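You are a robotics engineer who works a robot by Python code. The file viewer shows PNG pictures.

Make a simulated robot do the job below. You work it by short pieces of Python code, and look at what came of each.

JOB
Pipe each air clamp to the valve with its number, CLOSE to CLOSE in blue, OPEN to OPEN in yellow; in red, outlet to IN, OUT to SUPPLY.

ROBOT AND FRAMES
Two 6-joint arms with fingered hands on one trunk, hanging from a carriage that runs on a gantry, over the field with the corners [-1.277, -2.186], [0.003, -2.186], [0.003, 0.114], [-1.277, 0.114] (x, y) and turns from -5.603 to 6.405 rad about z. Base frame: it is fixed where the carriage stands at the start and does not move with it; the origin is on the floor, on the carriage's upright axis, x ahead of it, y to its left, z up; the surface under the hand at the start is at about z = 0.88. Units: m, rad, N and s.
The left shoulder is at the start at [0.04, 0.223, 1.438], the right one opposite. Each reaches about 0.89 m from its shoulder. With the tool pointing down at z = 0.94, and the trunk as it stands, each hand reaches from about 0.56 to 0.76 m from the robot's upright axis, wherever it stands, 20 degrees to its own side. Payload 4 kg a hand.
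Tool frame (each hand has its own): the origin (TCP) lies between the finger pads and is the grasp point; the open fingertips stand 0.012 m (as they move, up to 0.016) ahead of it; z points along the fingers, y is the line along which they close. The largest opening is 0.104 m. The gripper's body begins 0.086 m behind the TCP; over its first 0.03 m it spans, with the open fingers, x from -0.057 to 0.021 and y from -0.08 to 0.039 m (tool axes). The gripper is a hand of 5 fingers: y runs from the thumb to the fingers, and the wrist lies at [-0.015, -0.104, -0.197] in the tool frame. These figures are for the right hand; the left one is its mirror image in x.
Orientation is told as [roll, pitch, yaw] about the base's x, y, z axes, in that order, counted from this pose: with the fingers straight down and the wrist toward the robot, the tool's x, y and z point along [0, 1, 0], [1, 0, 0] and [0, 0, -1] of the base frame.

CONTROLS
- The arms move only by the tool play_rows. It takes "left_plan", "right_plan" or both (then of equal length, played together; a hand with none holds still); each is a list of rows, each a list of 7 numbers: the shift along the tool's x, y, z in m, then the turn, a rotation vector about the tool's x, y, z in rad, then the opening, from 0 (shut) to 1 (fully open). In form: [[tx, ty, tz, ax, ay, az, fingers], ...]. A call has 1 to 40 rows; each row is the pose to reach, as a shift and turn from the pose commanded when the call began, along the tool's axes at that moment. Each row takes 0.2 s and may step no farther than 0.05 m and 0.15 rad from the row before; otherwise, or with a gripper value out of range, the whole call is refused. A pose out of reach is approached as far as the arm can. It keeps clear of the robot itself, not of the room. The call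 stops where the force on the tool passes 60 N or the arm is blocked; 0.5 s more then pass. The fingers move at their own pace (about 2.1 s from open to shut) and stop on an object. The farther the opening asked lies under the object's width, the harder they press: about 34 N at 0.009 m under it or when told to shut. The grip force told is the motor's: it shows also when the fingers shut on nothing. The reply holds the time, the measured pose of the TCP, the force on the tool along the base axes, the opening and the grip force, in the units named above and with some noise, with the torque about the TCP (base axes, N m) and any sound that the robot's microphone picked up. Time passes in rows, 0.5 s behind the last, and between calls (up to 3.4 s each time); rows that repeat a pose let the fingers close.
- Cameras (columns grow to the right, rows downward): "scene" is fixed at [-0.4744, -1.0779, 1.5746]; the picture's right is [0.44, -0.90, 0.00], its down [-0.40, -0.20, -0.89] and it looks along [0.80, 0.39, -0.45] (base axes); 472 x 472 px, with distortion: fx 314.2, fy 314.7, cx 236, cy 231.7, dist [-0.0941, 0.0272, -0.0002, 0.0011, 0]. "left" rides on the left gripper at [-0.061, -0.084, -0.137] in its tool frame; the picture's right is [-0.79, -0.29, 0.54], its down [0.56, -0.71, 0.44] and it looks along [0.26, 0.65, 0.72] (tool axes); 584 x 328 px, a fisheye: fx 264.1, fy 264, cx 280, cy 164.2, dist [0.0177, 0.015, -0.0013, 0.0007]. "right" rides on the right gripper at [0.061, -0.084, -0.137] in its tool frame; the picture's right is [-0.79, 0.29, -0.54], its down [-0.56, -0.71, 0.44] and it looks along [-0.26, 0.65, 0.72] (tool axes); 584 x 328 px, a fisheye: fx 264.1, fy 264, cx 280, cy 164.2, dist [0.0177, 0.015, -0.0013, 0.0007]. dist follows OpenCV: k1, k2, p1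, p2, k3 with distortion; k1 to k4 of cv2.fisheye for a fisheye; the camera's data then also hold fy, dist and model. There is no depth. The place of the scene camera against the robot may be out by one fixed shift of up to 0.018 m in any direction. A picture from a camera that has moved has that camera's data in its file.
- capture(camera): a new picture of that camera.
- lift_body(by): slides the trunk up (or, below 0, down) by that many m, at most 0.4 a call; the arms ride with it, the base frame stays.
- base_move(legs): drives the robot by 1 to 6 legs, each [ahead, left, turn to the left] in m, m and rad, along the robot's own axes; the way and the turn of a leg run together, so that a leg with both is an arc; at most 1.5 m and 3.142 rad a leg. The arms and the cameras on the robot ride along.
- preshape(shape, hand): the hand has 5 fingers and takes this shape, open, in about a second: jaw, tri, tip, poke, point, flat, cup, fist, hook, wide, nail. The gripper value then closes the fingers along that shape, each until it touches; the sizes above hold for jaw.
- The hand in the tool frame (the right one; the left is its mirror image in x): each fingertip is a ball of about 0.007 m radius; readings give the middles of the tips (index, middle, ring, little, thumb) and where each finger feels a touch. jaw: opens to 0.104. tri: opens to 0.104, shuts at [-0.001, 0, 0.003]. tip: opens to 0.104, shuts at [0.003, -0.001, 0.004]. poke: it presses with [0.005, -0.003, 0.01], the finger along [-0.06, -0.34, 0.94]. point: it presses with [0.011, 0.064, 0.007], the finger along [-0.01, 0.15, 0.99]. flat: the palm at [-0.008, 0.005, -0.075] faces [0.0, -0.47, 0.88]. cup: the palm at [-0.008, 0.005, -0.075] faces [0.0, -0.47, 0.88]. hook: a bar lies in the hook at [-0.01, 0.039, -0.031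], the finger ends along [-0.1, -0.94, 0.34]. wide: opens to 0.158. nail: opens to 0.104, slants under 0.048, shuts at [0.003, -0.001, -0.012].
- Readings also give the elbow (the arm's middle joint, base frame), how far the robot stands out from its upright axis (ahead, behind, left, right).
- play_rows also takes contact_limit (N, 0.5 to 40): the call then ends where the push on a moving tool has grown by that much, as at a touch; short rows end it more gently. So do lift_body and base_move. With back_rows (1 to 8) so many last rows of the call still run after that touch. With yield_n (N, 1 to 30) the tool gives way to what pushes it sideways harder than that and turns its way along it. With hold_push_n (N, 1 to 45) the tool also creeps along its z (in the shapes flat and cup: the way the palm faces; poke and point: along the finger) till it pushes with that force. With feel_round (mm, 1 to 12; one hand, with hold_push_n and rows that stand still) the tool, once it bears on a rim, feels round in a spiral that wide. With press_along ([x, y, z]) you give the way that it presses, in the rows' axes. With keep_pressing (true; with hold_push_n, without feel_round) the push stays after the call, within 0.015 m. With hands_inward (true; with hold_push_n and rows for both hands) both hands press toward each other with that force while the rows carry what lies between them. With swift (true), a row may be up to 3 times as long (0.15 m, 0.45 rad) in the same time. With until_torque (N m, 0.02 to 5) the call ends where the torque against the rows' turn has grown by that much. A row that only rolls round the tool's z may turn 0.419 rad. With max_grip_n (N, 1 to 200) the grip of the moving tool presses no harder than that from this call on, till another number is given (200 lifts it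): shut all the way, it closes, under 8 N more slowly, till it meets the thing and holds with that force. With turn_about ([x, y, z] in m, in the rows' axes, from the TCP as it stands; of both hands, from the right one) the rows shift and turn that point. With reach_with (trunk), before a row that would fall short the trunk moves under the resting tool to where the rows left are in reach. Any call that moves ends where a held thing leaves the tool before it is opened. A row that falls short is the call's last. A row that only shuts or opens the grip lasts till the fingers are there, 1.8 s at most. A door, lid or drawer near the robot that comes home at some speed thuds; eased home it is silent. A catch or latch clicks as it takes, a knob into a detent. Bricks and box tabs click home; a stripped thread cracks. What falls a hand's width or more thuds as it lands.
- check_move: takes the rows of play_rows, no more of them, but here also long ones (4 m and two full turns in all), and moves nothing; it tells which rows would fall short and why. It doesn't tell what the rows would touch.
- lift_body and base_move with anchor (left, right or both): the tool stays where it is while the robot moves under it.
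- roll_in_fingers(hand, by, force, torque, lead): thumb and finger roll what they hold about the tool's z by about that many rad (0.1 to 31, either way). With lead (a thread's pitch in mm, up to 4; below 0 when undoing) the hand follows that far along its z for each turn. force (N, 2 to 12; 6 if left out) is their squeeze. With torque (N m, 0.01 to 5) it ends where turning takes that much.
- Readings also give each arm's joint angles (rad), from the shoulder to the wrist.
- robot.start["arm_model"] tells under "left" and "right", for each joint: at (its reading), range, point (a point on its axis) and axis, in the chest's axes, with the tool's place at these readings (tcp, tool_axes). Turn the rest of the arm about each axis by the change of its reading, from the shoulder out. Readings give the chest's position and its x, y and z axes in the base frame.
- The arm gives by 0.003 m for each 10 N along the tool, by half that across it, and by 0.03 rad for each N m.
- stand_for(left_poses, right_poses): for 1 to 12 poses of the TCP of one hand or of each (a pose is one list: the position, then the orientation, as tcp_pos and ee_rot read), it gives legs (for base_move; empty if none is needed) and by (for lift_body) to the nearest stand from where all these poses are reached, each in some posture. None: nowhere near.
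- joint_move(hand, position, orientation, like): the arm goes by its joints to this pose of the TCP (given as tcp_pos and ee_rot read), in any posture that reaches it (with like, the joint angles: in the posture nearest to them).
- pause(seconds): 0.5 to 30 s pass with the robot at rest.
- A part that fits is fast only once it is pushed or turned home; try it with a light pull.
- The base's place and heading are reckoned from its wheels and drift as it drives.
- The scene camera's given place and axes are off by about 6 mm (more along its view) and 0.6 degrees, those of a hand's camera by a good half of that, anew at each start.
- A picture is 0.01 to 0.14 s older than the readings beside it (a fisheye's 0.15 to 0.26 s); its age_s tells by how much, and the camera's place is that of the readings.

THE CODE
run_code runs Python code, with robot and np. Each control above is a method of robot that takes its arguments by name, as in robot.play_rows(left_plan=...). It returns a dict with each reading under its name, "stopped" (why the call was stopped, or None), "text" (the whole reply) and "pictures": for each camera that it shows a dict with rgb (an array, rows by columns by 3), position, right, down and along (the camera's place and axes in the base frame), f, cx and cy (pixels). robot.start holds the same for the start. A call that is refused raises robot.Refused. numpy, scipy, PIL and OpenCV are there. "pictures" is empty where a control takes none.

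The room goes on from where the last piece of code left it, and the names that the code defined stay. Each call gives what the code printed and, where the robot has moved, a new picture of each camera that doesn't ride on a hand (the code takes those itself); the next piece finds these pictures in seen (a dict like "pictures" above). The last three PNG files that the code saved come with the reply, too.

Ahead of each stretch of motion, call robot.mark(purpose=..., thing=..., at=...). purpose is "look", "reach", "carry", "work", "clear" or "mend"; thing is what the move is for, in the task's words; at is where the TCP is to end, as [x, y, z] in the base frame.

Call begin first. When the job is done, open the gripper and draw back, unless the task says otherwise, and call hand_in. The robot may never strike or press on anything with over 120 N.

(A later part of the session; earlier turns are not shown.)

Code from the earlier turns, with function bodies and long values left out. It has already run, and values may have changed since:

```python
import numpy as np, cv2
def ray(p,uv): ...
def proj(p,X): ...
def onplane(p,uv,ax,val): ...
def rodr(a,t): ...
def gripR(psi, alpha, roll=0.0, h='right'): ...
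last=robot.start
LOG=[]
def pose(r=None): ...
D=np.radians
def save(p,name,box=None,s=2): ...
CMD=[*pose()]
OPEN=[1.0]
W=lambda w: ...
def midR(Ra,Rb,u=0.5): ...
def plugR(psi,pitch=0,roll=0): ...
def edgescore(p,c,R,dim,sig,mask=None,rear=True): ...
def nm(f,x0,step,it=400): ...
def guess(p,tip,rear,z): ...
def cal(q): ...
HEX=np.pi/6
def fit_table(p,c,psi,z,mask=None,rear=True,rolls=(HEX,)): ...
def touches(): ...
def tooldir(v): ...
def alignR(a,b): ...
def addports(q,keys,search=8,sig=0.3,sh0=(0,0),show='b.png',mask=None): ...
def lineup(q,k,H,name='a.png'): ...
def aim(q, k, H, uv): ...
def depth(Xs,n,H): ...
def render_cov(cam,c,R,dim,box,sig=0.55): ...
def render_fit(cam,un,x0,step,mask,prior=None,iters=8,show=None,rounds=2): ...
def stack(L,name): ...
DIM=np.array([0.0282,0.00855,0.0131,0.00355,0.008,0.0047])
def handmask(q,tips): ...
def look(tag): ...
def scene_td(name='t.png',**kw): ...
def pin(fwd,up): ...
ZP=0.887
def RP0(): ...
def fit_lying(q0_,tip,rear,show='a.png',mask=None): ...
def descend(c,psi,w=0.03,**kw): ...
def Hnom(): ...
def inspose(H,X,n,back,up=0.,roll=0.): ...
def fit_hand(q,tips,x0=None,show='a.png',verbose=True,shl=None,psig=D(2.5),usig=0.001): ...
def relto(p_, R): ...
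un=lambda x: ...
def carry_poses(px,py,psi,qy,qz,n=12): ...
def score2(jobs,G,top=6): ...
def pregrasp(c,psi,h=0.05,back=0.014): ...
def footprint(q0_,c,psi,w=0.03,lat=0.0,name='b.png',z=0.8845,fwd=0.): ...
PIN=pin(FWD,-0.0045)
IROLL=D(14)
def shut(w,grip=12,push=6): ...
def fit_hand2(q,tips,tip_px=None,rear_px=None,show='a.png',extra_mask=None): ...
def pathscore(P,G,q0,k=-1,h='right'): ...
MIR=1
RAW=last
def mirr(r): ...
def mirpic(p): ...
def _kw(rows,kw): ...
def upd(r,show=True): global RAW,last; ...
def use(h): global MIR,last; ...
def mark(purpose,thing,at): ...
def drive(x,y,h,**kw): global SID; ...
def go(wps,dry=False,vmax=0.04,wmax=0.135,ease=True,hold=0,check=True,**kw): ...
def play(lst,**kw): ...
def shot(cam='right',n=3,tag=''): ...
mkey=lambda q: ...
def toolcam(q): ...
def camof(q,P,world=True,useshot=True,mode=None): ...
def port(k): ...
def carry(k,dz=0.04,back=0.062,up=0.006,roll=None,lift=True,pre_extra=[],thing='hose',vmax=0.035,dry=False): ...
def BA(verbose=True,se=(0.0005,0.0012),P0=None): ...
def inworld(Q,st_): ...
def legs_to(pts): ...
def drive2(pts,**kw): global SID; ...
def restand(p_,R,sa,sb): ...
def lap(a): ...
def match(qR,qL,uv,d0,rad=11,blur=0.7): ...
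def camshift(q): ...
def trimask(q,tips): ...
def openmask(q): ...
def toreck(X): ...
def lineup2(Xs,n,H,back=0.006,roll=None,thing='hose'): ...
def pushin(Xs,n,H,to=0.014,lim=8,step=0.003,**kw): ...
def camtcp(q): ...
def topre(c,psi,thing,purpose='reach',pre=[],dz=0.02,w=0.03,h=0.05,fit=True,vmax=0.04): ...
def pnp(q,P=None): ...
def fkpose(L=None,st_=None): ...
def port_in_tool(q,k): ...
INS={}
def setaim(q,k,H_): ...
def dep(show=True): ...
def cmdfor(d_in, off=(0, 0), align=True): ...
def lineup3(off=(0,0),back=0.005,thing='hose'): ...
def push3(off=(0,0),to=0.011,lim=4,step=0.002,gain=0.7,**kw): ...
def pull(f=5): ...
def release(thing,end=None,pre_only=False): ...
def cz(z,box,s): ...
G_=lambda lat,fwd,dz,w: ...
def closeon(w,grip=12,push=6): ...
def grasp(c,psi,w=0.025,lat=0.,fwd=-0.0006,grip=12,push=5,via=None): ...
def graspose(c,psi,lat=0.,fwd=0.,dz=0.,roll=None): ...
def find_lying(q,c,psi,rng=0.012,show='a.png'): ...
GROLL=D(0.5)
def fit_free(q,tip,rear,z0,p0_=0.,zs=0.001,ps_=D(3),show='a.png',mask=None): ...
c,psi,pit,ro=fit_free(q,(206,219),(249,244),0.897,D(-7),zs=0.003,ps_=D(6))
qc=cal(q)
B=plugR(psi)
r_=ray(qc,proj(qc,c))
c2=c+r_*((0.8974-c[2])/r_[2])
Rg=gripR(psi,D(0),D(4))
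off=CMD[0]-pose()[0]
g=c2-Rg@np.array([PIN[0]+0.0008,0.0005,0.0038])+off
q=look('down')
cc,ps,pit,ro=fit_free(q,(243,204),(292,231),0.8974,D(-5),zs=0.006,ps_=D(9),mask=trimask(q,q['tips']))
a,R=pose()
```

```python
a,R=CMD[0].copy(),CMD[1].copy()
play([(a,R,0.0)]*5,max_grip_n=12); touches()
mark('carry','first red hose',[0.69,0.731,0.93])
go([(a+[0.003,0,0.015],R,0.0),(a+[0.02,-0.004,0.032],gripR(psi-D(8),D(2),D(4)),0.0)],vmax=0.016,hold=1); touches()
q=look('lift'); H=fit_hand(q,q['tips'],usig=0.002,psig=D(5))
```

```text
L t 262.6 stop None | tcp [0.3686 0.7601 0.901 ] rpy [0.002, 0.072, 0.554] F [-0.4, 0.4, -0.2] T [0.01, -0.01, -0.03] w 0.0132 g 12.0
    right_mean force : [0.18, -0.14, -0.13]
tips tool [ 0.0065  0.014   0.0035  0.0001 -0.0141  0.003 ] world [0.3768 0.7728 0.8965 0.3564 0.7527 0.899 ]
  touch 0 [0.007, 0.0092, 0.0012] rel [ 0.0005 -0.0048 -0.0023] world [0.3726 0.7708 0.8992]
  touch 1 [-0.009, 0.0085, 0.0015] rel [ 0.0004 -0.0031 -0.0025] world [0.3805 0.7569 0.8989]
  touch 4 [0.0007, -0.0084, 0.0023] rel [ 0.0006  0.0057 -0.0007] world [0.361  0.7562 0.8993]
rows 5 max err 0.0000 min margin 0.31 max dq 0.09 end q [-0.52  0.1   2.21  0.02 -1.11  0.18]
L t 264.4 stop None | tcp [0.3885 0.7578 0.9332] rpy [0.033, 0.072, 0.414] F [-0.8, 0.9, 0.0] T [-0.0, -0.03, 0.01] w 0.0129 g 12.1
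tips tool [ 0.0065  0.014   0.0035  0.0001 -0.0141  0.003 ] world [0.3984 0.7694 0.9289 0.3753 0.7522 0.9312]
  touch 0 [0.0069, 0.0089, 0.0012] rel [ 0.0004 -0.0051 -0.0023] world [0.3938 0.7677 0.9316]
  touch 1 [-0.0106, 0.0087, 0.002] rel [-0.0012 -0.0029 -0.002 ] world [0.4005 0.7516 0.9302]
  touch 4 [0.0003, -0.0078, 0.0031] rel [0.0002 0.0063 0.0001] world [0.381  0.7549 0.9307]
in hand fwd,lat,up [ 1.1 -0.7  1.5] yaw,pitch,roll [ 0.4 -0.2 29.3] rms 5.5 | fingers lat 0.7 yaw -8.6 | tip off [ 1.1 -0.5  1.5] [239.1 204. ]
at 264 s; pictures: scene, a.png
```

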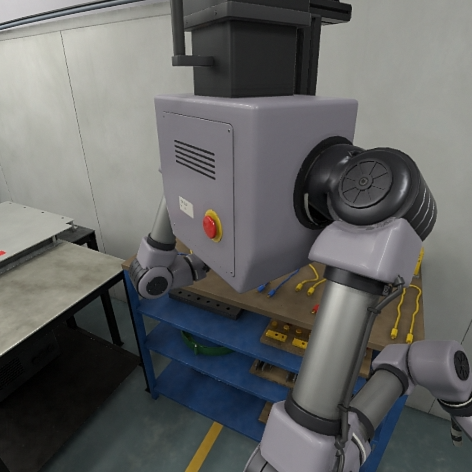

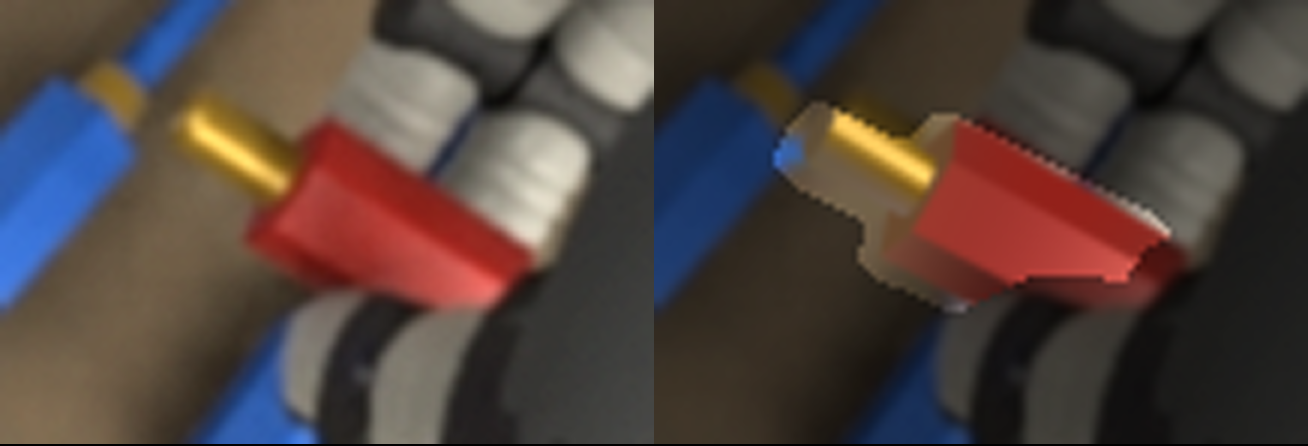

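```python
def fit_hand(q,tips=None,x0=None,show='a.png',verbose=True,psig=D(4),usig=0.0009,up0=None):
    tips=q['tips']; tc=toolcam(q); m=trimask(q,tips); B=RP0(); tch=q.get('touch')
    lat0=(B.T@(((tips[0]+tips[1])/2+tips[4])/2-PIN))[1]; u0=0.
    if tch and all(tch[i] for i in (0,1,4)):
        t=np.array([tch[i] for i in (0,1,4)]); v=B.T@((0.62*t[0]+0.38*t[1]+t[2])/2-PIN); lat0=0.35*lat0+0.65*v[1]; u0=v[2]
    if up0 is not None: u0=up0
    def un(x):
        R=B@plugR(x[3],x[4],0); return PIN+B@x[:3],R@rodr([1,0,0],x[5]),DIM
    pri=lambda x:np.array([(x[1]-lat0)/0.0008,(x[2]-u0)/usig,x[3]/D(4),x[4]/psig])
    def f(x,sig):
        c,R,_=un(x); return -edgescore(tc,c,R,DIM,sig,m,rear=False)+0.05*(pri(x)**2).sum()
    starts=[np.array([fw,lat0+l,u0,y0,p_,r0]) for fw in (-0.004,-0.002,0,0.002,0.004) for l in (-0.0012,0,0.0012) for y0,p_ in ((-0.1,0),(0,0),(0.1,0),(0,0.17),(0,-0.17),(0,-0.35),(0,0.35)) for r0 in (HEX,HEX+0.35,HEX-0.35)]
    starts=sorted(starts,key=lambda x:f(x,1.0))[:4]+([np.array(x0,float)] if x0 is not None else []); best=None
    for x in starts:
        for sig in (1.0,0.5): x,s=nm(lambda x:f(x,sig),x,np.array([0.001,0.0007,0.0007,0.03,0.03,0.1])*sig,250)
        if best is None or s>best[1]: best=(x,s)
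    sh=[]; x,sd,rms=render_fit(tc,un,best[0],[0.0002,0.0003,0.0003,0.01,0.015,0.02],m,prior=lambda x:2*pri(x),show=sh,rounds=3)
    c,R,_=un(x); tip=c+R[:,0]*(DIM[0]/2+DIM[2])
    if verbose: print('in hand fwd,lat,up',np.round(x[:3]*1000,1),'yaw,pitch,roll',np.round(np.degrees(x[3:]),1),'rms %.1f'%rms,'| prior lat %.1f up %.1f'%(lat0*1000,u0*1000),'| tip off',np.round(B.T@(tip-Hnom()['tip'])*1000,1),np.round(proj(tc,tip),1))
    if show: stack(sh,show)
    return dict(x=x,c=c,R=R,tip=tip,d=R[:,0])
def look(tag):
    q=shot(n=4,tag=tag); q['tips']=np.array(last['right_fingertips']); q['touch']=last.get('right_touch'); q['L']=LOG[-1]; return q
q['touch']=last['right_touch']; H=fit_hand(q,show='b.png')
q=carry('SUP',dz=0.015,lift=False,thing='first red hose',vmax=0.03)
H=fit_hand(q,x0=H['x'])
```

```text
in hand fwd,lat,up [-0.2 -0.7  2.9] yaw,pitch,roll [-4.4  0.8 23.8] rms 3.4 | prior lat -0.1 up 2.2 | tip off [-0.3 -2.8  3.3] [243.3 201.2]
route [0. 0. 0. 0. 0. 0.] q min 0.26 len 0.24 rows 17 clear 0.030
rows 16 max err 0.0000 min margin 0.26 max dq 0.13 end q [ 0.35  0.19  1.29 -0.22 -1.75  2.01]
L t 268.2 stop None | tcp [0.6224 0.7305 0.9368] rpy [0.088, 0.243, -1.564] F [0.1, -0.4, -0.6] T [-0.01, -0.02, 0.08] w 0.0118 g 11.8
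    right_mean force : [-0.11, -0.53, -0.16]
tips tool [ 0.0066  0.0143  0.0029 -0.0012 -0.0131  0.0028] world [0.6293 0.7172 0.9311 0.6214 0.7439 0.9371]
  touch 0 [0.0067, 0.0083, 0.0017] rel [ 0.0001 -0.006  -0.0012] world [0.6293 0.7228 0.9337]
  touch 1 [-0.0101, 0.0083, 0.0033] rel [-0.0007 -0.0033 -0.0007] world [0.6127 0.7234 0.9308]
  touch 4 [-0.0012, -0.0079, 0.0044] rel [0.     0.0052 0.0016] world [0.6215 0.7392 0.9343]
in hand fwd,lat,up [-1.4 -1.4  2.3] yaw,pitch,roll [ 0.2 -1.6 12.5] rms 2.7 | prior lat -0.1 up 1.1 | tip off [-1.4 -1.3  1.5] [242.9 204.9]
at 269 s; pictures: scene, b.png, r2.png, a.png
```

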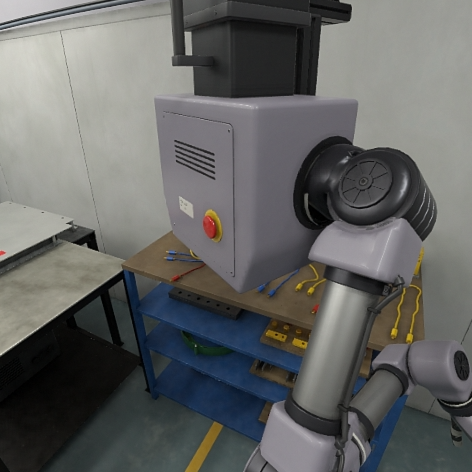

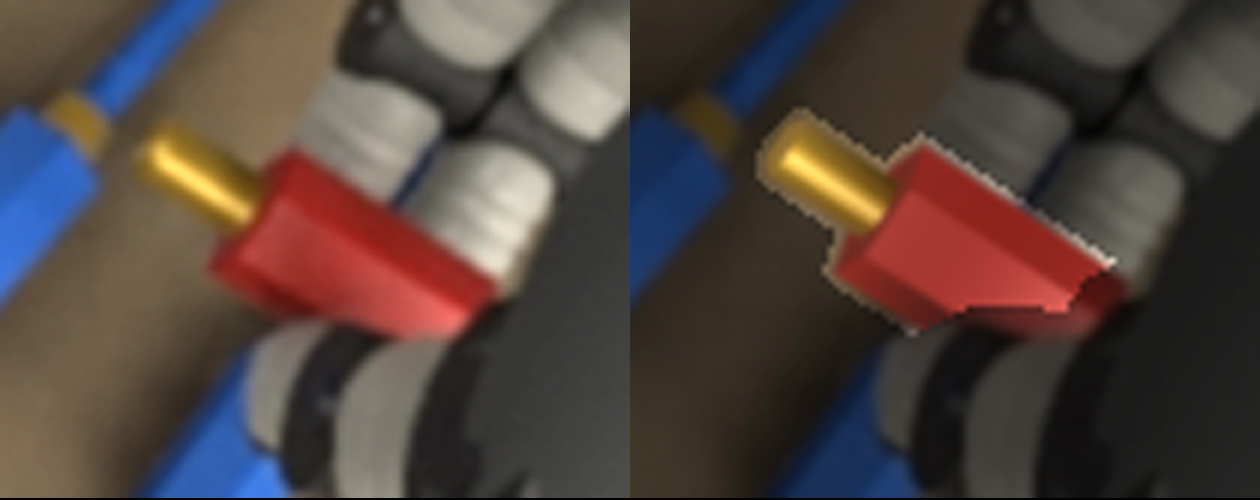

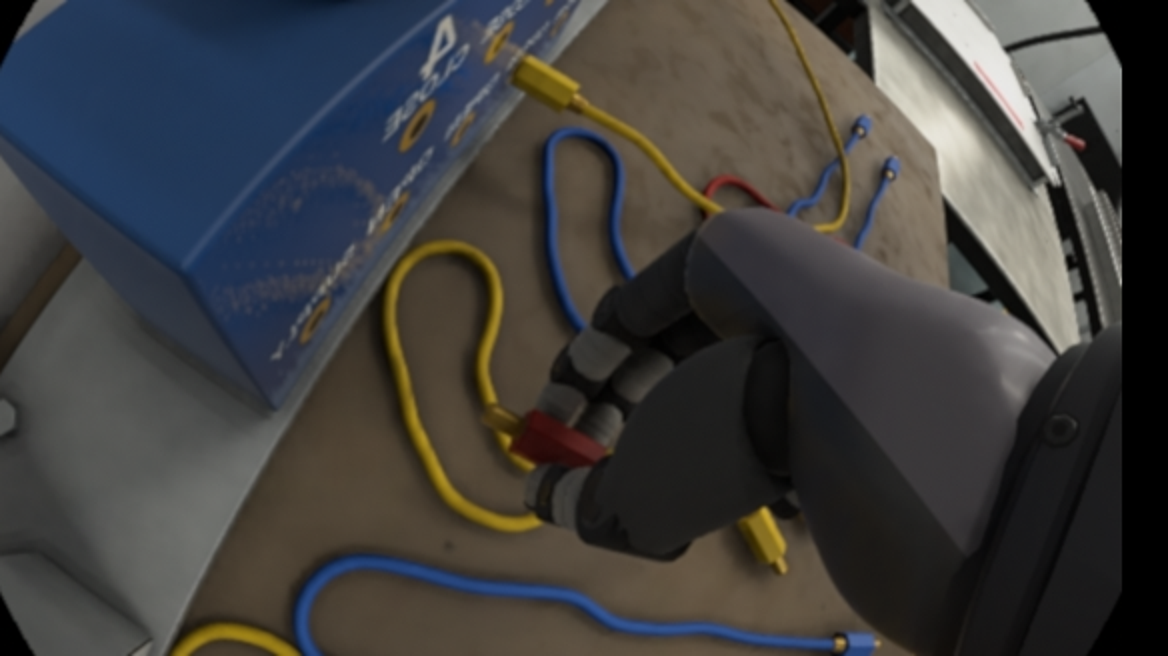

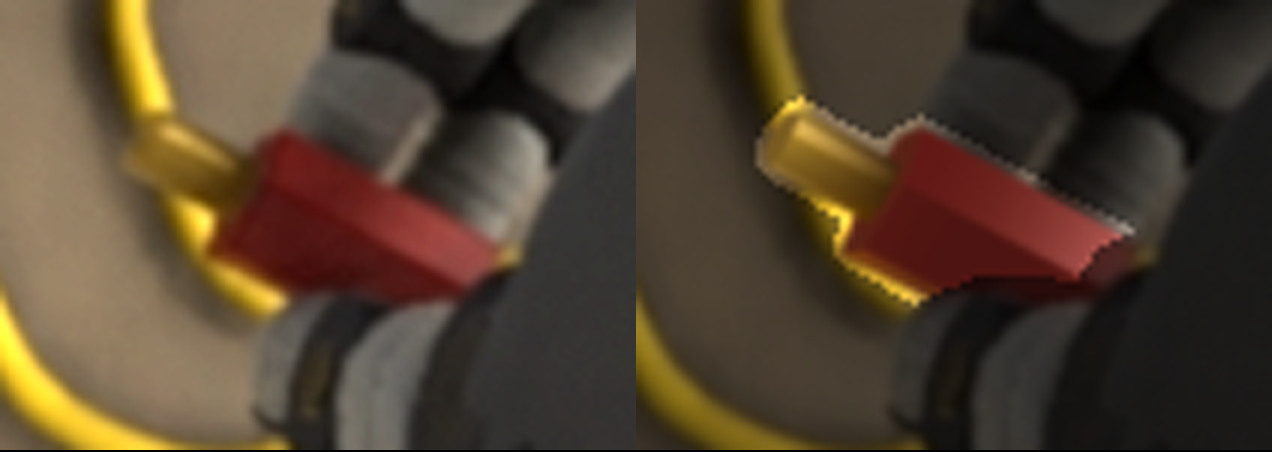

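```python
F=addports(q,['SUP','v4O','v4C','v3O','v3C'],search=4,sig=0.3,show='b.png')
setaim(q,'SUP',H)
OFF={-1:(-0.001,-0.0012),1:(0,0)}
lineup3(OFF[MIR],thing='red hose into SUPPLY')
push3(OFF[MIR],gain=0.5,to=0.010); touches()
```

```text
SUP [157.3 159.9] shift [-1.   1.4] score 6.8
   v4O [197.3 105.3] shift [-0.5  0.9] score 6.4
   v4C [208.4  62.8] shift [-0.6  1. ] score 9.2
   v3O [231.   64.3] shift [-0.4  0.9] score 5.3
   v3C [249.3  20.8] shift [-0.1  0.6] score 7.6
   tip - port (in, left, up) mm [-63.2  -2.2   7.3]
L t 270.3 stop None | tcp [0.681  0.7321 0.9276] rpy [0.114, 0.241, -1.575] F [-0.7, -0.1, -0.5] T [0.03, -0.02, 0.01] w 0.0117 g 11.7
   tip - port (in, left, up) mm [-6.6  0.2 -1.5]
L t 272.3 stop stopped in row 7 (left hand): the force on the tool changed by as much as was asked; the commanded pose now lies on the row's line, as far along as the tool got | tcp [0.69   0.7312 0.9263] rpy [0.114, 0.241, -1.575] F [-2.2, 1.0, -0.8] T [-0.03, -0.04, 0.04] w 0.0119 g 12.4
    stopped in row 7 (left hand) : the force on the tool changed by as much as was asked; the commanded pose now lies on the row's line, as far along as the tool got
   tip - port (in, left, up) mm [ 3.3 -1.5 -2. ]
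tips tool [ 0.0066  0.0143  0.0029 -0.0008 -0.0125  0.0028] world [0.6968 0.7178 0.9208 0.6896 0.744  0.9265]
  touch 0 [0.0066, 0.0087, 0.0015] rel [ 0.     -0.0056 -0.0014] world [0.6967 0.7229 0.9235]
  touch 1 [-0.0101, 0.008, 0.0032] rel [-0.0007 -0.0036 -0.0008] world [0.6803 0.7245 0.9202]
  touch 4 [-0.0013, -0.0067, 0.0022] rel [-0.0005  0.0058 -0.0006] world [0.689  0.7383 0.9256]
at 272 s; pictures: scene, b.png
```

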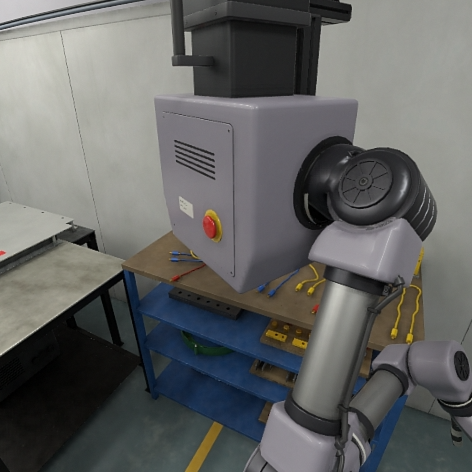

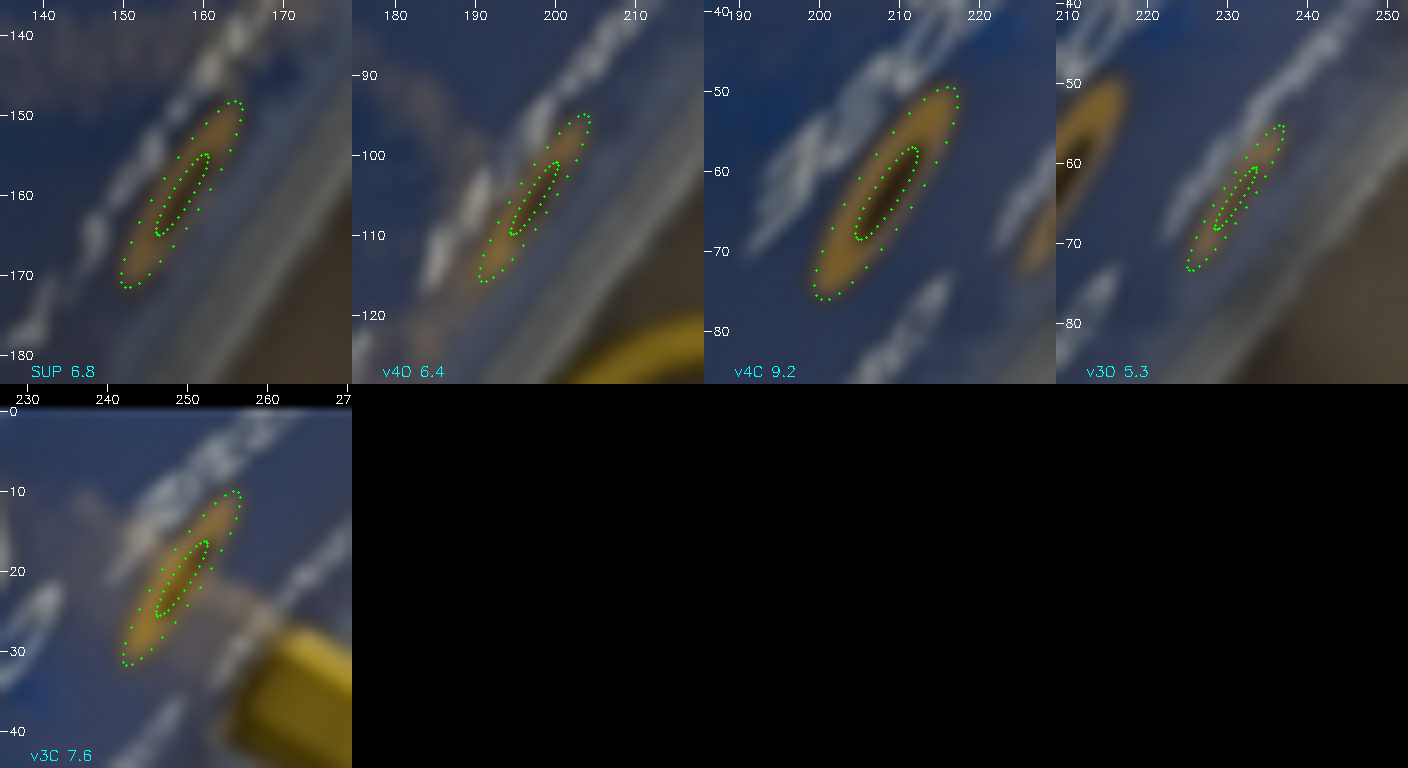

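```python
import inspect
print(INS.keys()); print(dep(), OFF, GROLL, IROLL, OPEN, MIR)
```

```text
dict_keys(['k', 'H', 'X', 'n', 'st', 'z', 'ray', 'l'])
   tip - port (in, left, up) mm [ 3.3 -1.5 -2. ]
[ 3.2799 -1.5259 -1.9913] {-1: (-0.001, -0.0012), 1: (0, 0)} 0.008726646259971648 0.24434609527920614 [0.0] -1
at 272 s; pictures: none, as the robot has not moved
```

```python
q=look('atSUP'); save(q,'r2.png')
```

```text
at 272 s; pictures: r2.png
```

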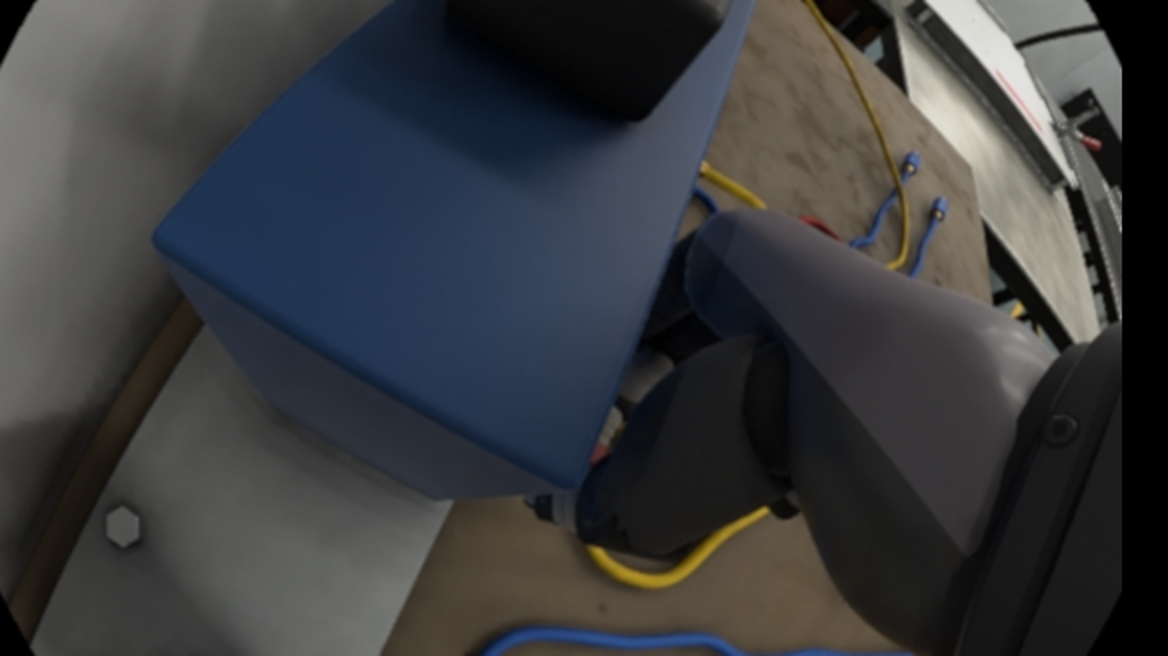

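```python
mark('work','red hose plug into SUPPLY',CMD[0]+INS['n']*0.012)
push3(to=0.018,lim=7,gain=0); print(last['text'][:900])
```

```text
L t 274.2 stop stopped in row 7 (left hand): the force on the tool changed by as much as was asked; the commanded pose now lies on the row's line, as far along as the tool got | tcp [0.6944 0.7316 0.9246] rpy [0.112, 0.241, -1.575] F [-4.5, 0.8, -0.1] T [0.02, 0.01, 0.02] w 0.01 g 12.0
    stopped in row 7 (left hand) : the force on the tool changed by as much as was asked; the commanded pose now lies on the row's line, as far along as the tool got
   tip - port (in, left, up) mm [ 8.5 -0.7 -2.6]
time: 274.2
left_tcp_pos: [0.6944, -0.7316, 0.9246]
left_ee_rot: [-0.112, 0.241, 1.575]
left_ft_force: [-4.5, -0.8, -0.1]
left_torque: [-0.02, 0.01, -0.02]
left_width: 0.01
left_grip_force: 12.0
left_shape: tri
left_fingertips: [[-0.0066, 0.0143, 0.0029], [0.0094, 0.0116, 0.004], [0.027, -0.0044, -0.0651], [0.0429, -0.007, -0.0716], [0.0008, -0.0125, 0.0028]]
left_touch: [[-0.0069, 0.0084, 0.0024], [0.0102, 0.0079, 0.0041], -, -, [0.0008, -0.0073, 0.0045]]
left_joint angles: [0.604, 0.201, 0.0, 0.846, -0.246, -1.534, 2.03]
left_elbow: [0.3495, -0.73, 1.1781]
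right_tcp_pos: [0.0019, -1.326, 0.9643]
right_ee_rot: [0.089, -0.011, -1.702]
right_ft_force: [-0.3, 0.8, -0.8]
right_torque: [0.02, 0.01, -0.01]
right_width: 0.0292
right_grip_force: 0.0
right_shape: tri
right_fingertips: [[0.0069, 0.0225, 0.0031], [-0.01, 0.0214, 0.0048], [-0.0261, -0.0072, -0.0552], [-0.0416, -0.0102, -0.062], [-0
at 274 s; pictures: scene
```

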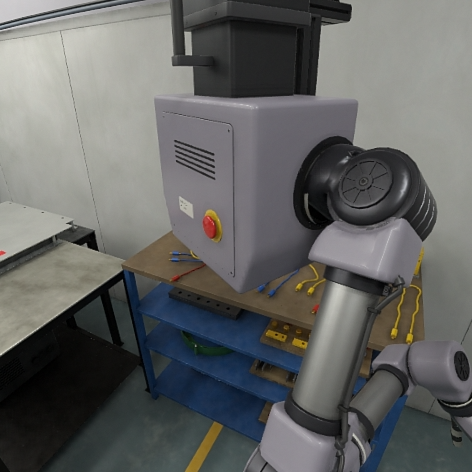

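```python
a,R=CMD[0].copy(),CMD[1].copy()
play([(a,R,0.0)]*7,hold_push_n=15,press_along=tooldir(INS['n'])); dep(); touches()
```

```text
L t 275.9 stop None | tcp [0.6973 0.7314 0.9236] rpy [0.104, 0.241, -1.576] F [-12.7, 1.1, 0.2] T [-0.0, 0.02, 0.04] w 0.0104 g 12.0
    right_mean force : [-10.4, 1.2, 1.23]
   tip - port (in, left, up) mm [13.  -0.2 -3. ]
tips tool [ 0.0073  0.0125  0.0029 -0.0009 -0.0131  0.0027] world [0.7048 0.7197 0.9186 0.6968 0.7448 0.924 ]
  touch 0 [0.0069, 0.0071, 0.0025] rel [-0.0004 -0.0054 -0.0004] world [0.7044 0.7249 0.9202]
  touch 1 [-0.0102, 0.0079, 0.0034] rel [-0.0008 -0.0037 -0.0006] world [0.6875 0.7248 0.9174]
  touch 4 [0.0004, -0.007, 0.003] rel [0.0013 0.0061 0.0003] world [0.698  0.7389 0.9224]
at 276 s; pictures: scene
```

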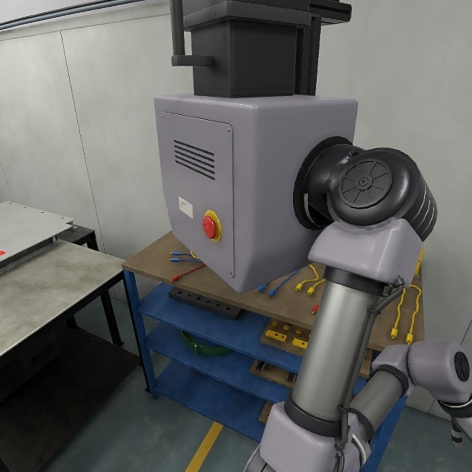

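```python
print(INS['X'],INS['n']); print([l for l in RAW['text'].split('\n') if 'heard' in l or 'sound' in l or 'push' in l or 'went' in l]); print(RAW['text'][-700:])
a,R=fkpose(); t=np.array(last['right_fingertips']); print('gap tips-face',((INS['X']-(t@R.T+a))@INS['n'])*1000-7)
print(INS['H']['x'])
```

```text
[0.7148 0.7343 0.9273] [1.     0.0053 0.0019]
[]
.29, 0.29]
right_torque: [-0.01, 0.0, -0.01]
right_width: 0.0292
right_grip_force: 0.0
right_shape: tri
right_fingertips: [[0.0069, 0.0225, 0.0031], [-0.01, 0.0214, 0.0048], [-0.0261, -0.0072, -0.0552], [-0.0416, -0.0102, -0.062], [-0.0001, -0.0233, 0.003]]
right_joint angles: [-0.653, 0.209, 0.0, 2.232, -0.464, -1.346, 1.422]
right_elbow: [-0.2824, -1.0503, 1.1512]
left joints allow a turn about the tool's z of: [2.967, -0.349]
trunk travel left (down, up): [-0.611, 0.189]
robot x, y, heading: [-0.0158, -0.8621, -0.513]
stands out: [0.647, 0.209, 0.516, 0.462]
chest position: [-0.0175, -0.8612, 1.4385]
chest axes: [[0.8725, -0.4886, -0.0016], [0.4886, 0.8725, -0.001], [0.0018, 0.0001, 1.0]]
gap tips-face [ 0.3223 16.8054 41.5198 58.0012  8.3263]
[-0.0014 -0.0014  0.0023  0.0035 -0.0279  0.2179]
at 276 s; pictures: none, as the robot has not moved
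```

```python
a,R=CMD[0].copy(),CMD[1].copy()
play([(a,R,0.0)]*7,hold_push_n=19,press_along=tooldir(INS['n'])); dep(); touches()
```

```text
L t 277.4 stop None | tcp [0.7004 0.7309 0.9223] rpy [0.11, 0.241, -1.58] F [-17.6, 1.8, 2.4] T [-0.02, -0.25, -0.17] w 0.0099 g 12.0
    right_mean force : [-15.84, 0.99, 2.54]
   tip - port (in, left, up) mm [16.2 -0.7 -4.1]
tips tool [ 0.0073  0.0125  0.0029 -0.0029 -0.013   0.003 ] world [0.7079 0.7192 0.9173 0.698  0.7443 0.9222]
  touch 0 [0.008, 0.0085, 0.0029] rel [ 0.0007 -0.004   0.    ] world [0.7086 0.723  0.9183]
  touch 1 [-0.0098, 0.0067, 0.0041] rel [-0.0004 -0.0049  0.0001] world [0.6911 0.7257 0.9157]
  touch 4 [-0.0019, -0.0078, 0.0034] rel [0.001  0.0052 0.0004] world [0.699  0.7393 0.9207]
at 277 s; pictures: scene
```

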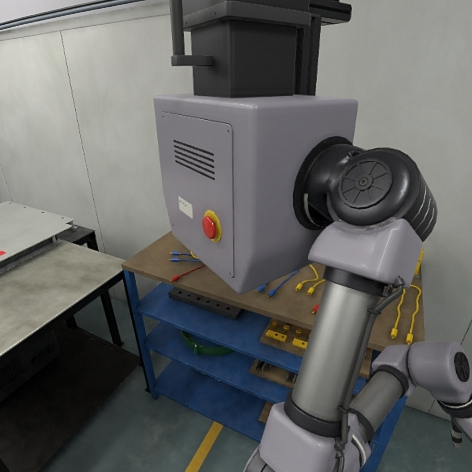

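```python
def regrip(back=0.006,lean=D(7),up=0.0015,grip=22,w=0.019,thing='hose',purpose='work'):
    a,R=CMD[0].copy(),CMD[1].copy(); nn=INS['n']; R2=R@rodr([0,1,0],lean); pv=a+R@PIN; b=pv-nn*back+[0,0,up]-R2@PIN
    mark(purpose,thing,b)
    a1=a-nn*0.002+[0,0,up]
    play([(a1,R,W(w))]*2+[((a1+b)/2,midR(R,R2,0.5),W(w)),(b,R2,W(w)),(b,R2,W(w))])
    q=look('regrip'); save(q,'r2.png')
    return q
q=regrip(thing='red hose plug into SUPPLY'); dep(); touches()
```

```text
L t 278.9 stop None | tcp [0.7014 0.7312 0.9262] rpy [0.23, 0.239, -1.579] F [-3.6, 1.4, -1.3] T [0.03, 0.06, -0.04] w 0.0191 g 0.0
   tip - port (in, left, up) mm [14.3 -2.8  1.8]
tips tool [ 0.0068  0.0171  0.0029 -0.0016 -0.0165  0.003 ] world [0.7085 0.7148 0.9209 0.7007 0.748  0.9269]
  touch 0 [0.0119, 0.0155, 0.0084] rel [ 0.0051 -0.0016  0.0055] world [0.7148 0.7173 0.9172]
at 279 s; pictures: scene, r2.png
```

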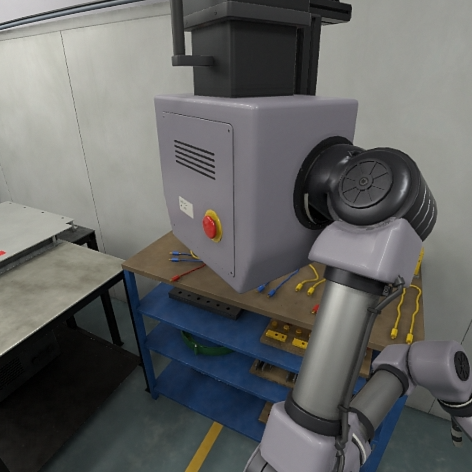

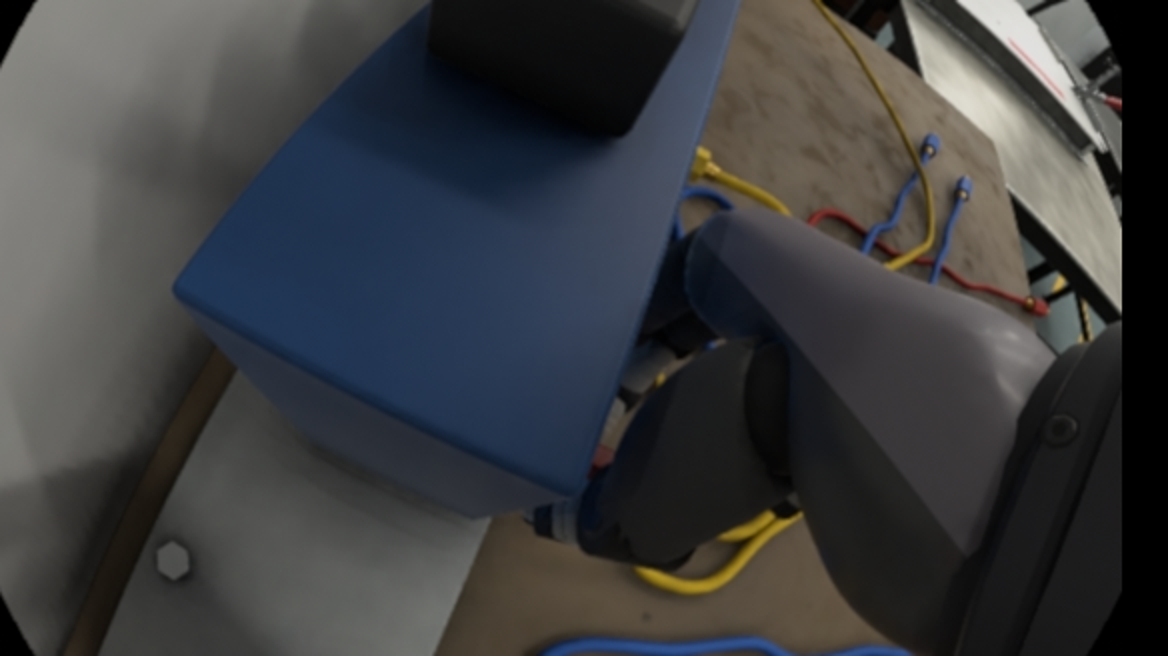

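```python
a,R=CMD[0].copy(),CMD[1].copy(); b=a-INS['n']*0.007+[0,0,-0.0005]
mark('work','red hose plug into SUPPLY',b+INS['n']*0.003)
play([((a+b)/2,R,W(0.019)),(b,R,W(0.019)),(b,R,W(0.019)),(b,R,0.0),(b,R,0.0),(b,R,0.0)],max_grip_n=22); touches(); d0=dep()
a,R=CMD[0].copy(),CMD[1].copy()
play([(a,R,0.0)]*9,hold_push_n=18,press_along=tooldir(INS['n'])); dep(); touches()
```

```text
L t 281.3 stop None | tcp [0.6953 0.7316 0.9277] rpy [0.235, 0.241, -1.575] F [1.2, -0.6, 0.3] T [0.02, 0.01, 0.03] w 0.0096 g 22.4
    right_mean force : [-0.07, -0.24, 0.23]
tips tool [ 0.0062  0.0125  0.0032 -0.     -0.0116  0.0016] world [0.702  0.7198 0.9231 0.6957 0.7432 0.929 ]
  touch 0 [0.0067, 0.0081, 0.0031] rel [ 0.0005 -0.0044 -0.0001] world [0.7025 0.7241 0.9244]
  touch 1 [-0.0095, 0.0078, 0.0041] rel [ 0.0002 -0.0045 -0.0008] world [0.687  0.7255 0.9198]
  touch 4 [0.0001, -0.0071, 0.0032] rel [0.0001 0.0045 0.0016] world [0.6962 0.7392 0.9264]
   tip - port (in, left, up) mm [ 7.9 -1.7  1.3]
L t 283.6 stop None | tcp [0.698  0.7311 0.9255] rpy [0.22, 0.24, -1.578] F [-18.4, -0.1, 5.6] T [-0.03, 0.01, -0.0] w 0.0092 g 21.9
    right_mean force : [-14.82, 0.71, 4.48]
   tip - port (in, left, up) mm [13.9 -2.7  0.7]
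tips tool [ 0.0062  0.0125  0.0032 -0.0018 -0.0126  0.0022] world [0.7047 0.7193 0.9208 0.6968 0.744  0.926 ]
  touch 0 [0.0064, 0.0068, 0.0031] rel [ 0.0002 -0.0057 -0.0001] world [0.7049 0.7248 0.9223]
  touch 1 [-0.0108, 0.0077, 0.0036] rel [-0.0011 -0.0046 -0.0013] world [0.6882 0.7251 0.918 ]
  touch 4 [-0.0018, -0.0075, 0.0033] rel [0.     0.0051 0.0011] world [0.697  0.7393 0.9238]
at 284 s; pictures: scene
```

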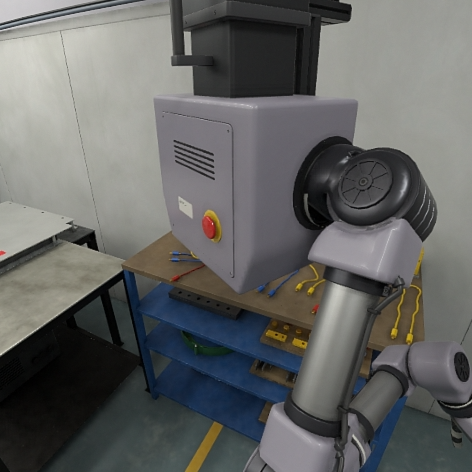

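```python
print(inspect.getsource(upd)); print(type(LOG[-1]), LOG[-1].keys() if isinstance(LOG[-1],dict) else '')
for i,L in enumerate(LOG):
    s=str({k:v for k,v in L.items() if k!='pictures'}) if isinstance(L,dict) else str(L)
    if 'heard' in s or 'snap' in s: print(i,len(LOG))
q=look('x'); save(q,'r2.png')
```

```text
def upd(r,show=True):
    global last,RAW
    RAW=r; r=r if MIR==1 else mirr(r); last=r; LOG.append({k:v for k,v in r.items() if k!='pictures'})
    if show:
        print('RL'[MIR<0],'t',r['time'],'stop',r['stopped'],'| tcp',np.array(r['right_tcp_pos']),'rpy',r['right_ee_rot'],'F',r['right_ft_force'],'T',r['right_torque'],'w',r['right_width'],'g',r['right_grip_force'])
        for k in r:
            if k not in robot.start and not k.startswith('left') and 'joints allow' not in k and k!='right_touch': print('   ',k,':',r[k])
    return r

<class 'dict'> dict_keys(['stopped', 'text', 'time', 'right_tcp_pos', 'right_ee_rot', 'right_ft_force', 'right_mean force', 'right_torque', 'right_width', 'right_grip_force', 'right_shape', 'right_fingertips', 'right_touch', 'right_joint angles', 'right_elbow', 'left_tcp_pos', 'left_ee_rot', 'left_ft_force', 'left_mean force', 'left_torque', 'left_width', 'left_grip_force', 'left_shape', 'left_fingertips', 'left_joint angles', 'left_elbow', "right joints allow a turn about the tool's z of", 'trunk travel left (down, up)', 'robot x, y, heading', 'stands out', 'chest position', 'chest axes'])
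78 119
at 284 s; pictures: r2.png
```

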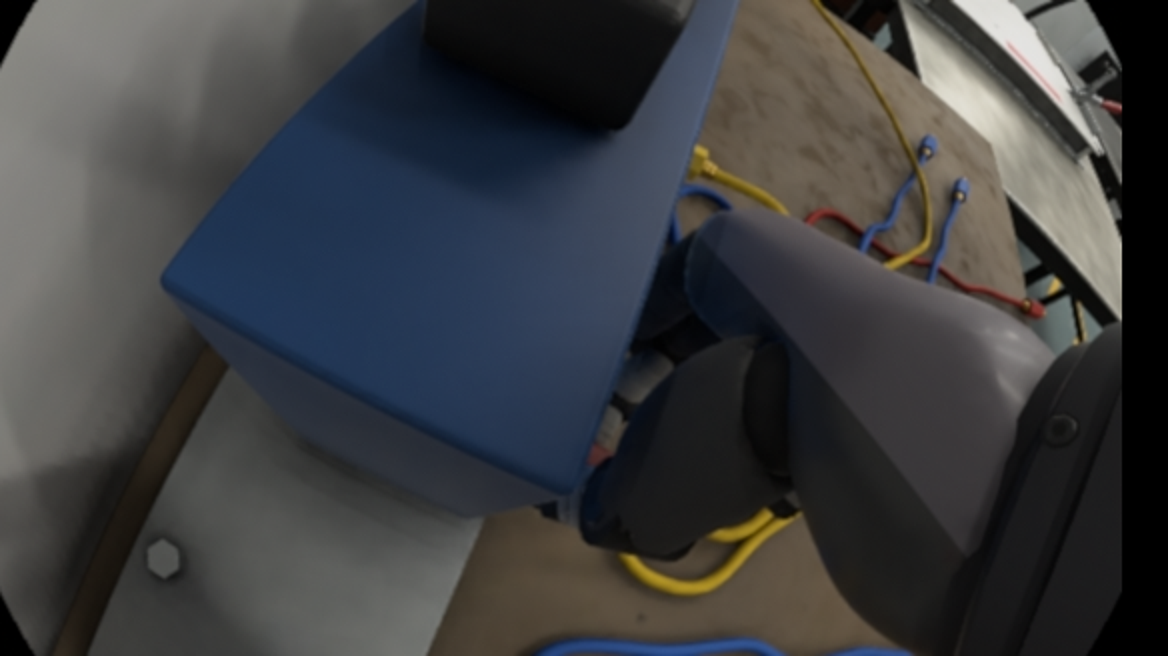

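```python
for i in range(74,82):
    L=LOG[i]; print(i,L['time'],L['right_tcp_pos'],L['right_ee_rot'],L['right_ft_force'],L.get('right_mean force'),L['right_torque'],L['right_grip_force'],np.array(L['right_fingertips'])[[0,4]].ravel(), L.get('heard'), L['stopped'])
print()
for i in range(112,len(LOG)):
    L=LOG[i]; print(i,L['time'],L['right_tcp_pos'],L['right_ee_rot'],L['right_ft_force'],L.get('right_mean force'),L['right_torque'],L['right_grip_force'],np.array(L['right_fingertips'])[[0,4]].ravel(), L.get('heard'), L['stopped'])
print([l for l in LOG[78]['text'].split('\n') if 'heard' in l or 'snap' in l])
```

```text
74 195.3 [0.6203, 0.5782, 0.9338] [0.087, 0.243, -1.568] [-0.4, 0.3, -0.7] [0.07, -0.1, -0.33] [-0.01, 0.0, 0.03] 11.9 [ 0.0053  0.0103  0.0041 -0.0001 -0.0131  0.0027] None None
75 197.4 [0.6776, 0.5818, 0.9294] [0.13, 0.242, -1.597] [0.2, -0.1, -1.7] None [-0.01, 0.03, 0.07] 11.8 [ 0.0053  0.0103  0.0041 -0.0001 -0.0131  0.0027] None None
76 199.5 [0.6885, 0.5794, 0.9296] [0.13, 0.242, -1.597] [-2.1, -1.2, -0.2] None [-0.0, -0.01, 0.02] 11.8 [ 0.0053  0.0103  0.0041 -0.0001 -0.0131  0.0027] None stopped in row 8 (left hand): the force on the tool changed by as much as was asked; the commanded pose now lies on the row's line, as far along as the tool got
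77 201.9 [0.6942, 0.5817, 0.9254] [0.121, 0.245, -1.597] [-5.3, -0.8, -0.3] None [0.01, -0.04, 0.02] 12.0 [ 0.0062  0.012   0.0042 -0.0011 -0.0117  0.0023] None stopped in row 7 (left hand): the force on the tool changed by as much as was asked; the commanded pose now lies on the row's line, as far along as the tool got
78 203.4 [0.6991, 0.5812, 0.9268] [0.128, 0.243, -1.597] [-10.2, -0.6, 0.6] [-10.42, -0.69, -0.2] [-0.02, -0.02, 0.04] 11.8 [ 0.0067  0.0109  0.0036 -0.0011 -0.0117  0.0023] snap None
79 205.1 [0.695, 0.5816, 0.9297] [0.139, 0.245, -1.593] [6.5, -0.3, -6.3] [2.38, -0.48, -4.73] [-0.03, -0.05, 0.08] 11.7 [ 0.0071  0.0123  0.0044  0.0021 -0.0138  0.0032] None None
80 207.9 [0.5783, 0.5589, 1.0012] [0.086, 0.085, -1.047] [0.2, -0.1, -0.6] None [-0.03, 0.01, -0.01] 0.0 [ 0.0071  0.0224  0.004   0.0002 -0.0227  0.0033] None None
81 212.3 [0.4367, 0.4666, 0.9424] [0.093, -0.009, 1.411] [-0.1, 0.3, -0.6] [-0.5, -0.06, -0.26] [-0.0, 0.01, 0.04] 0.1 [ 0.0071  0.0224  0.004   0.0002 -0.0227  0.0033] None None

112 272.3 [0.69, 0.7312, 0.9263] [0.114, 0.241, -1.575] [-2.2, 1.0, -0.8] None [-0.03, -0.04, 0.04] 12.4 [ 0.0066  0.0143  0.0029 -0.0008 -0.0125  0.0028] None stopped in row 7 (left hand): the force on the tool changed by as much as was asked; the commanded pose now lies on the row's line, as far along as the tool got
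113 274.2 [0.6944, 0.7316, 0.9246] [0.112, 0.241, -1.575] [-4.5, 0.8, -0.1] None [0.02, 0.01, 0.02] 12.0 [ 0.0066  0.0143  0.0029 -0.0008 -0.0125  0.0028] None stopped in row 7 (left hand): the force on the tool changed by as much as was asked; the commanded pose now lies on the row's line, as far along as the tool got
114 275.9 [0.6973, 0.7314, 0.9236] [0.104, 0.241, -1.576] [-12.7, 1.1, 0.2] [-10.4, 1.2, 1.23] [-0.0, 0.02, 0.04] 12.0 [ 0.0073  0.0125  0.0029 -0.0009 -0.0131  0.0027] None None
115 277.4 [0.7004, 0.7309, 0.9223] [0.11, 0.241, -1.58] [-17.6, 1.8, 2.4] [-15.84, 0.99, 2.54] [-0.02, -0.25, -0.17] 12.0 [ 0.0073  0.0125  0.0029 -0.0029 -0.013   0.003 ] None None
116 278.9 [0.7014, 0.7312, 0.9262] [0.23, 0.239, -1.579] [-3.6, 1.4, -1.3] None [0.03, 0.06, -0.04] 0.0 [ 0.0068  0.0171  0.0029 -0.0016 -0.0165  0.003 ] None None
117 281.3 [0.6953, 0.7316, 0.9277] [0.235, 0.241, -1.575] [1.2, -0.6, 0.3] [-0.07, -0.24, 0.23] [0.02, 0.01, 0.03] 22.4 [ 0.0062  0.0125  0.0032 -0.     -0.0116  0.0016] None None
118 283.6 [0.698, 0.7311, 0.9255] [0.22, 0.24, -1.578] [-18.4, -0.1, 5.6] [-14.82, 0.71, 4.48] [-0.03, 0.01, -0.0] 21.9 [ 0.0062  0.0125  0.0032 -0.0018 -0.0126  0.0022] None None
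['heard: snap']
at 284 s; pictures: none, as the robot has not moved
```

```python
a,R=CMD[0].copy(),CMD[1].copy()
play([(a+[0,0,0.0012],R,0.0)]+[(a+[0,0,0.0022],R,0.0)]*6,hold_push_n=26,press_along=tooldir(INS['n'])); dep(); touches()
```

```text
L t 285.2 stop None | tcp [0.7013 0.7295 0.9258] rpy [0.211, 0.236, -1.585] F [-25.7, 1.1, 6.6] T [0.03, 0.1, -0.15] w 0.0092 g 21.9
    right_mean force : [-23.24, 0.32, 4.82]
   tip - port (in, left, up) mm [18.7 -2.3  2.4]
tips tool [ 0.0063  0.0102  0.0023 -0.0054 -0.0114  0.0023] world [0.7078 0.7197 0.9225 0.6967 0.7414 0.9252]
  touch 0 [0.0085, 0.0082, 0.0049] rel [ 0.0022 -0.002   0.0026] world [0.7105 0.7221 0.921 ]
  touch 1 [-0.0095, 0.0085, 0.004] rel [ 0.0002 -0.0038 -0.0009] world [0.6928 0.7227 0.9181]
  touch 4 [-0.0061, -0.0068, 0.0024] rel [-0.0007  0.0046  0.0001] world [0.6959 0.737  0.9239]
at 285 s; pictures: scene
```

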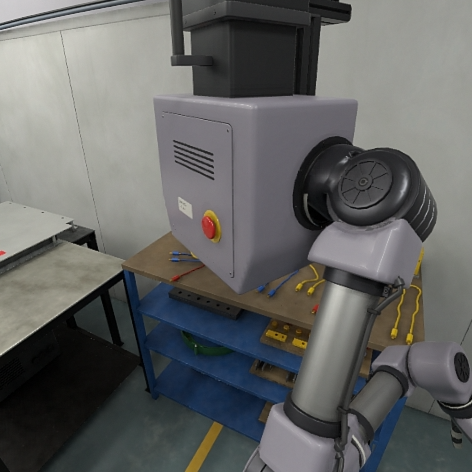

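```python
a,R=CMD[0].copy(),CMD[1].copy()
play([(a-[0,0,0.001],R,0.0)]*7,hold_push_n=5,press_along=tooldir(-INS['n'])); dep(); touches(); q=look('x'); save(q,'r2.png')
```

```text
L t 287.1 stop None | tcp [0.6923 0.7297 0.9281] rpy [0.232, 0.239, -1.575] F [0.3, -1.0, -0.3] T [0.02, 0.03, 0.02] w 0.0086 g 22.2
    right_mean force : [0.12, -0.1, 0.22]
   tip - port (in, left, up) mm [ 5.6 -2.2  1.6]
tips tool [ 0.0072  0.0122  0.0035 -0.0039 -0.0109  0.0025] world [0.7001 0.7182 0.9235 0.6891 0.7411 0.9274]
  touch 0 [0.0063, 0.0084, 0.0033] rel [-0.0009 -0.0038 -0.0002] world [0.6992 0.7219 0.9244]
  touch 1 [-0.0099, 0.0074, 0.0035] rel [-0.0002 -0.0049 -0.0014] world [0.6834 0.7239 0.9208]
  touch 4 [-0.0042, -0.0077, 0.0012] rel [-0.0003  0.0032 -0.0013] world [0.6885 0.7377 0.9278]
at 287 s; pictures: scene, r2.png
```

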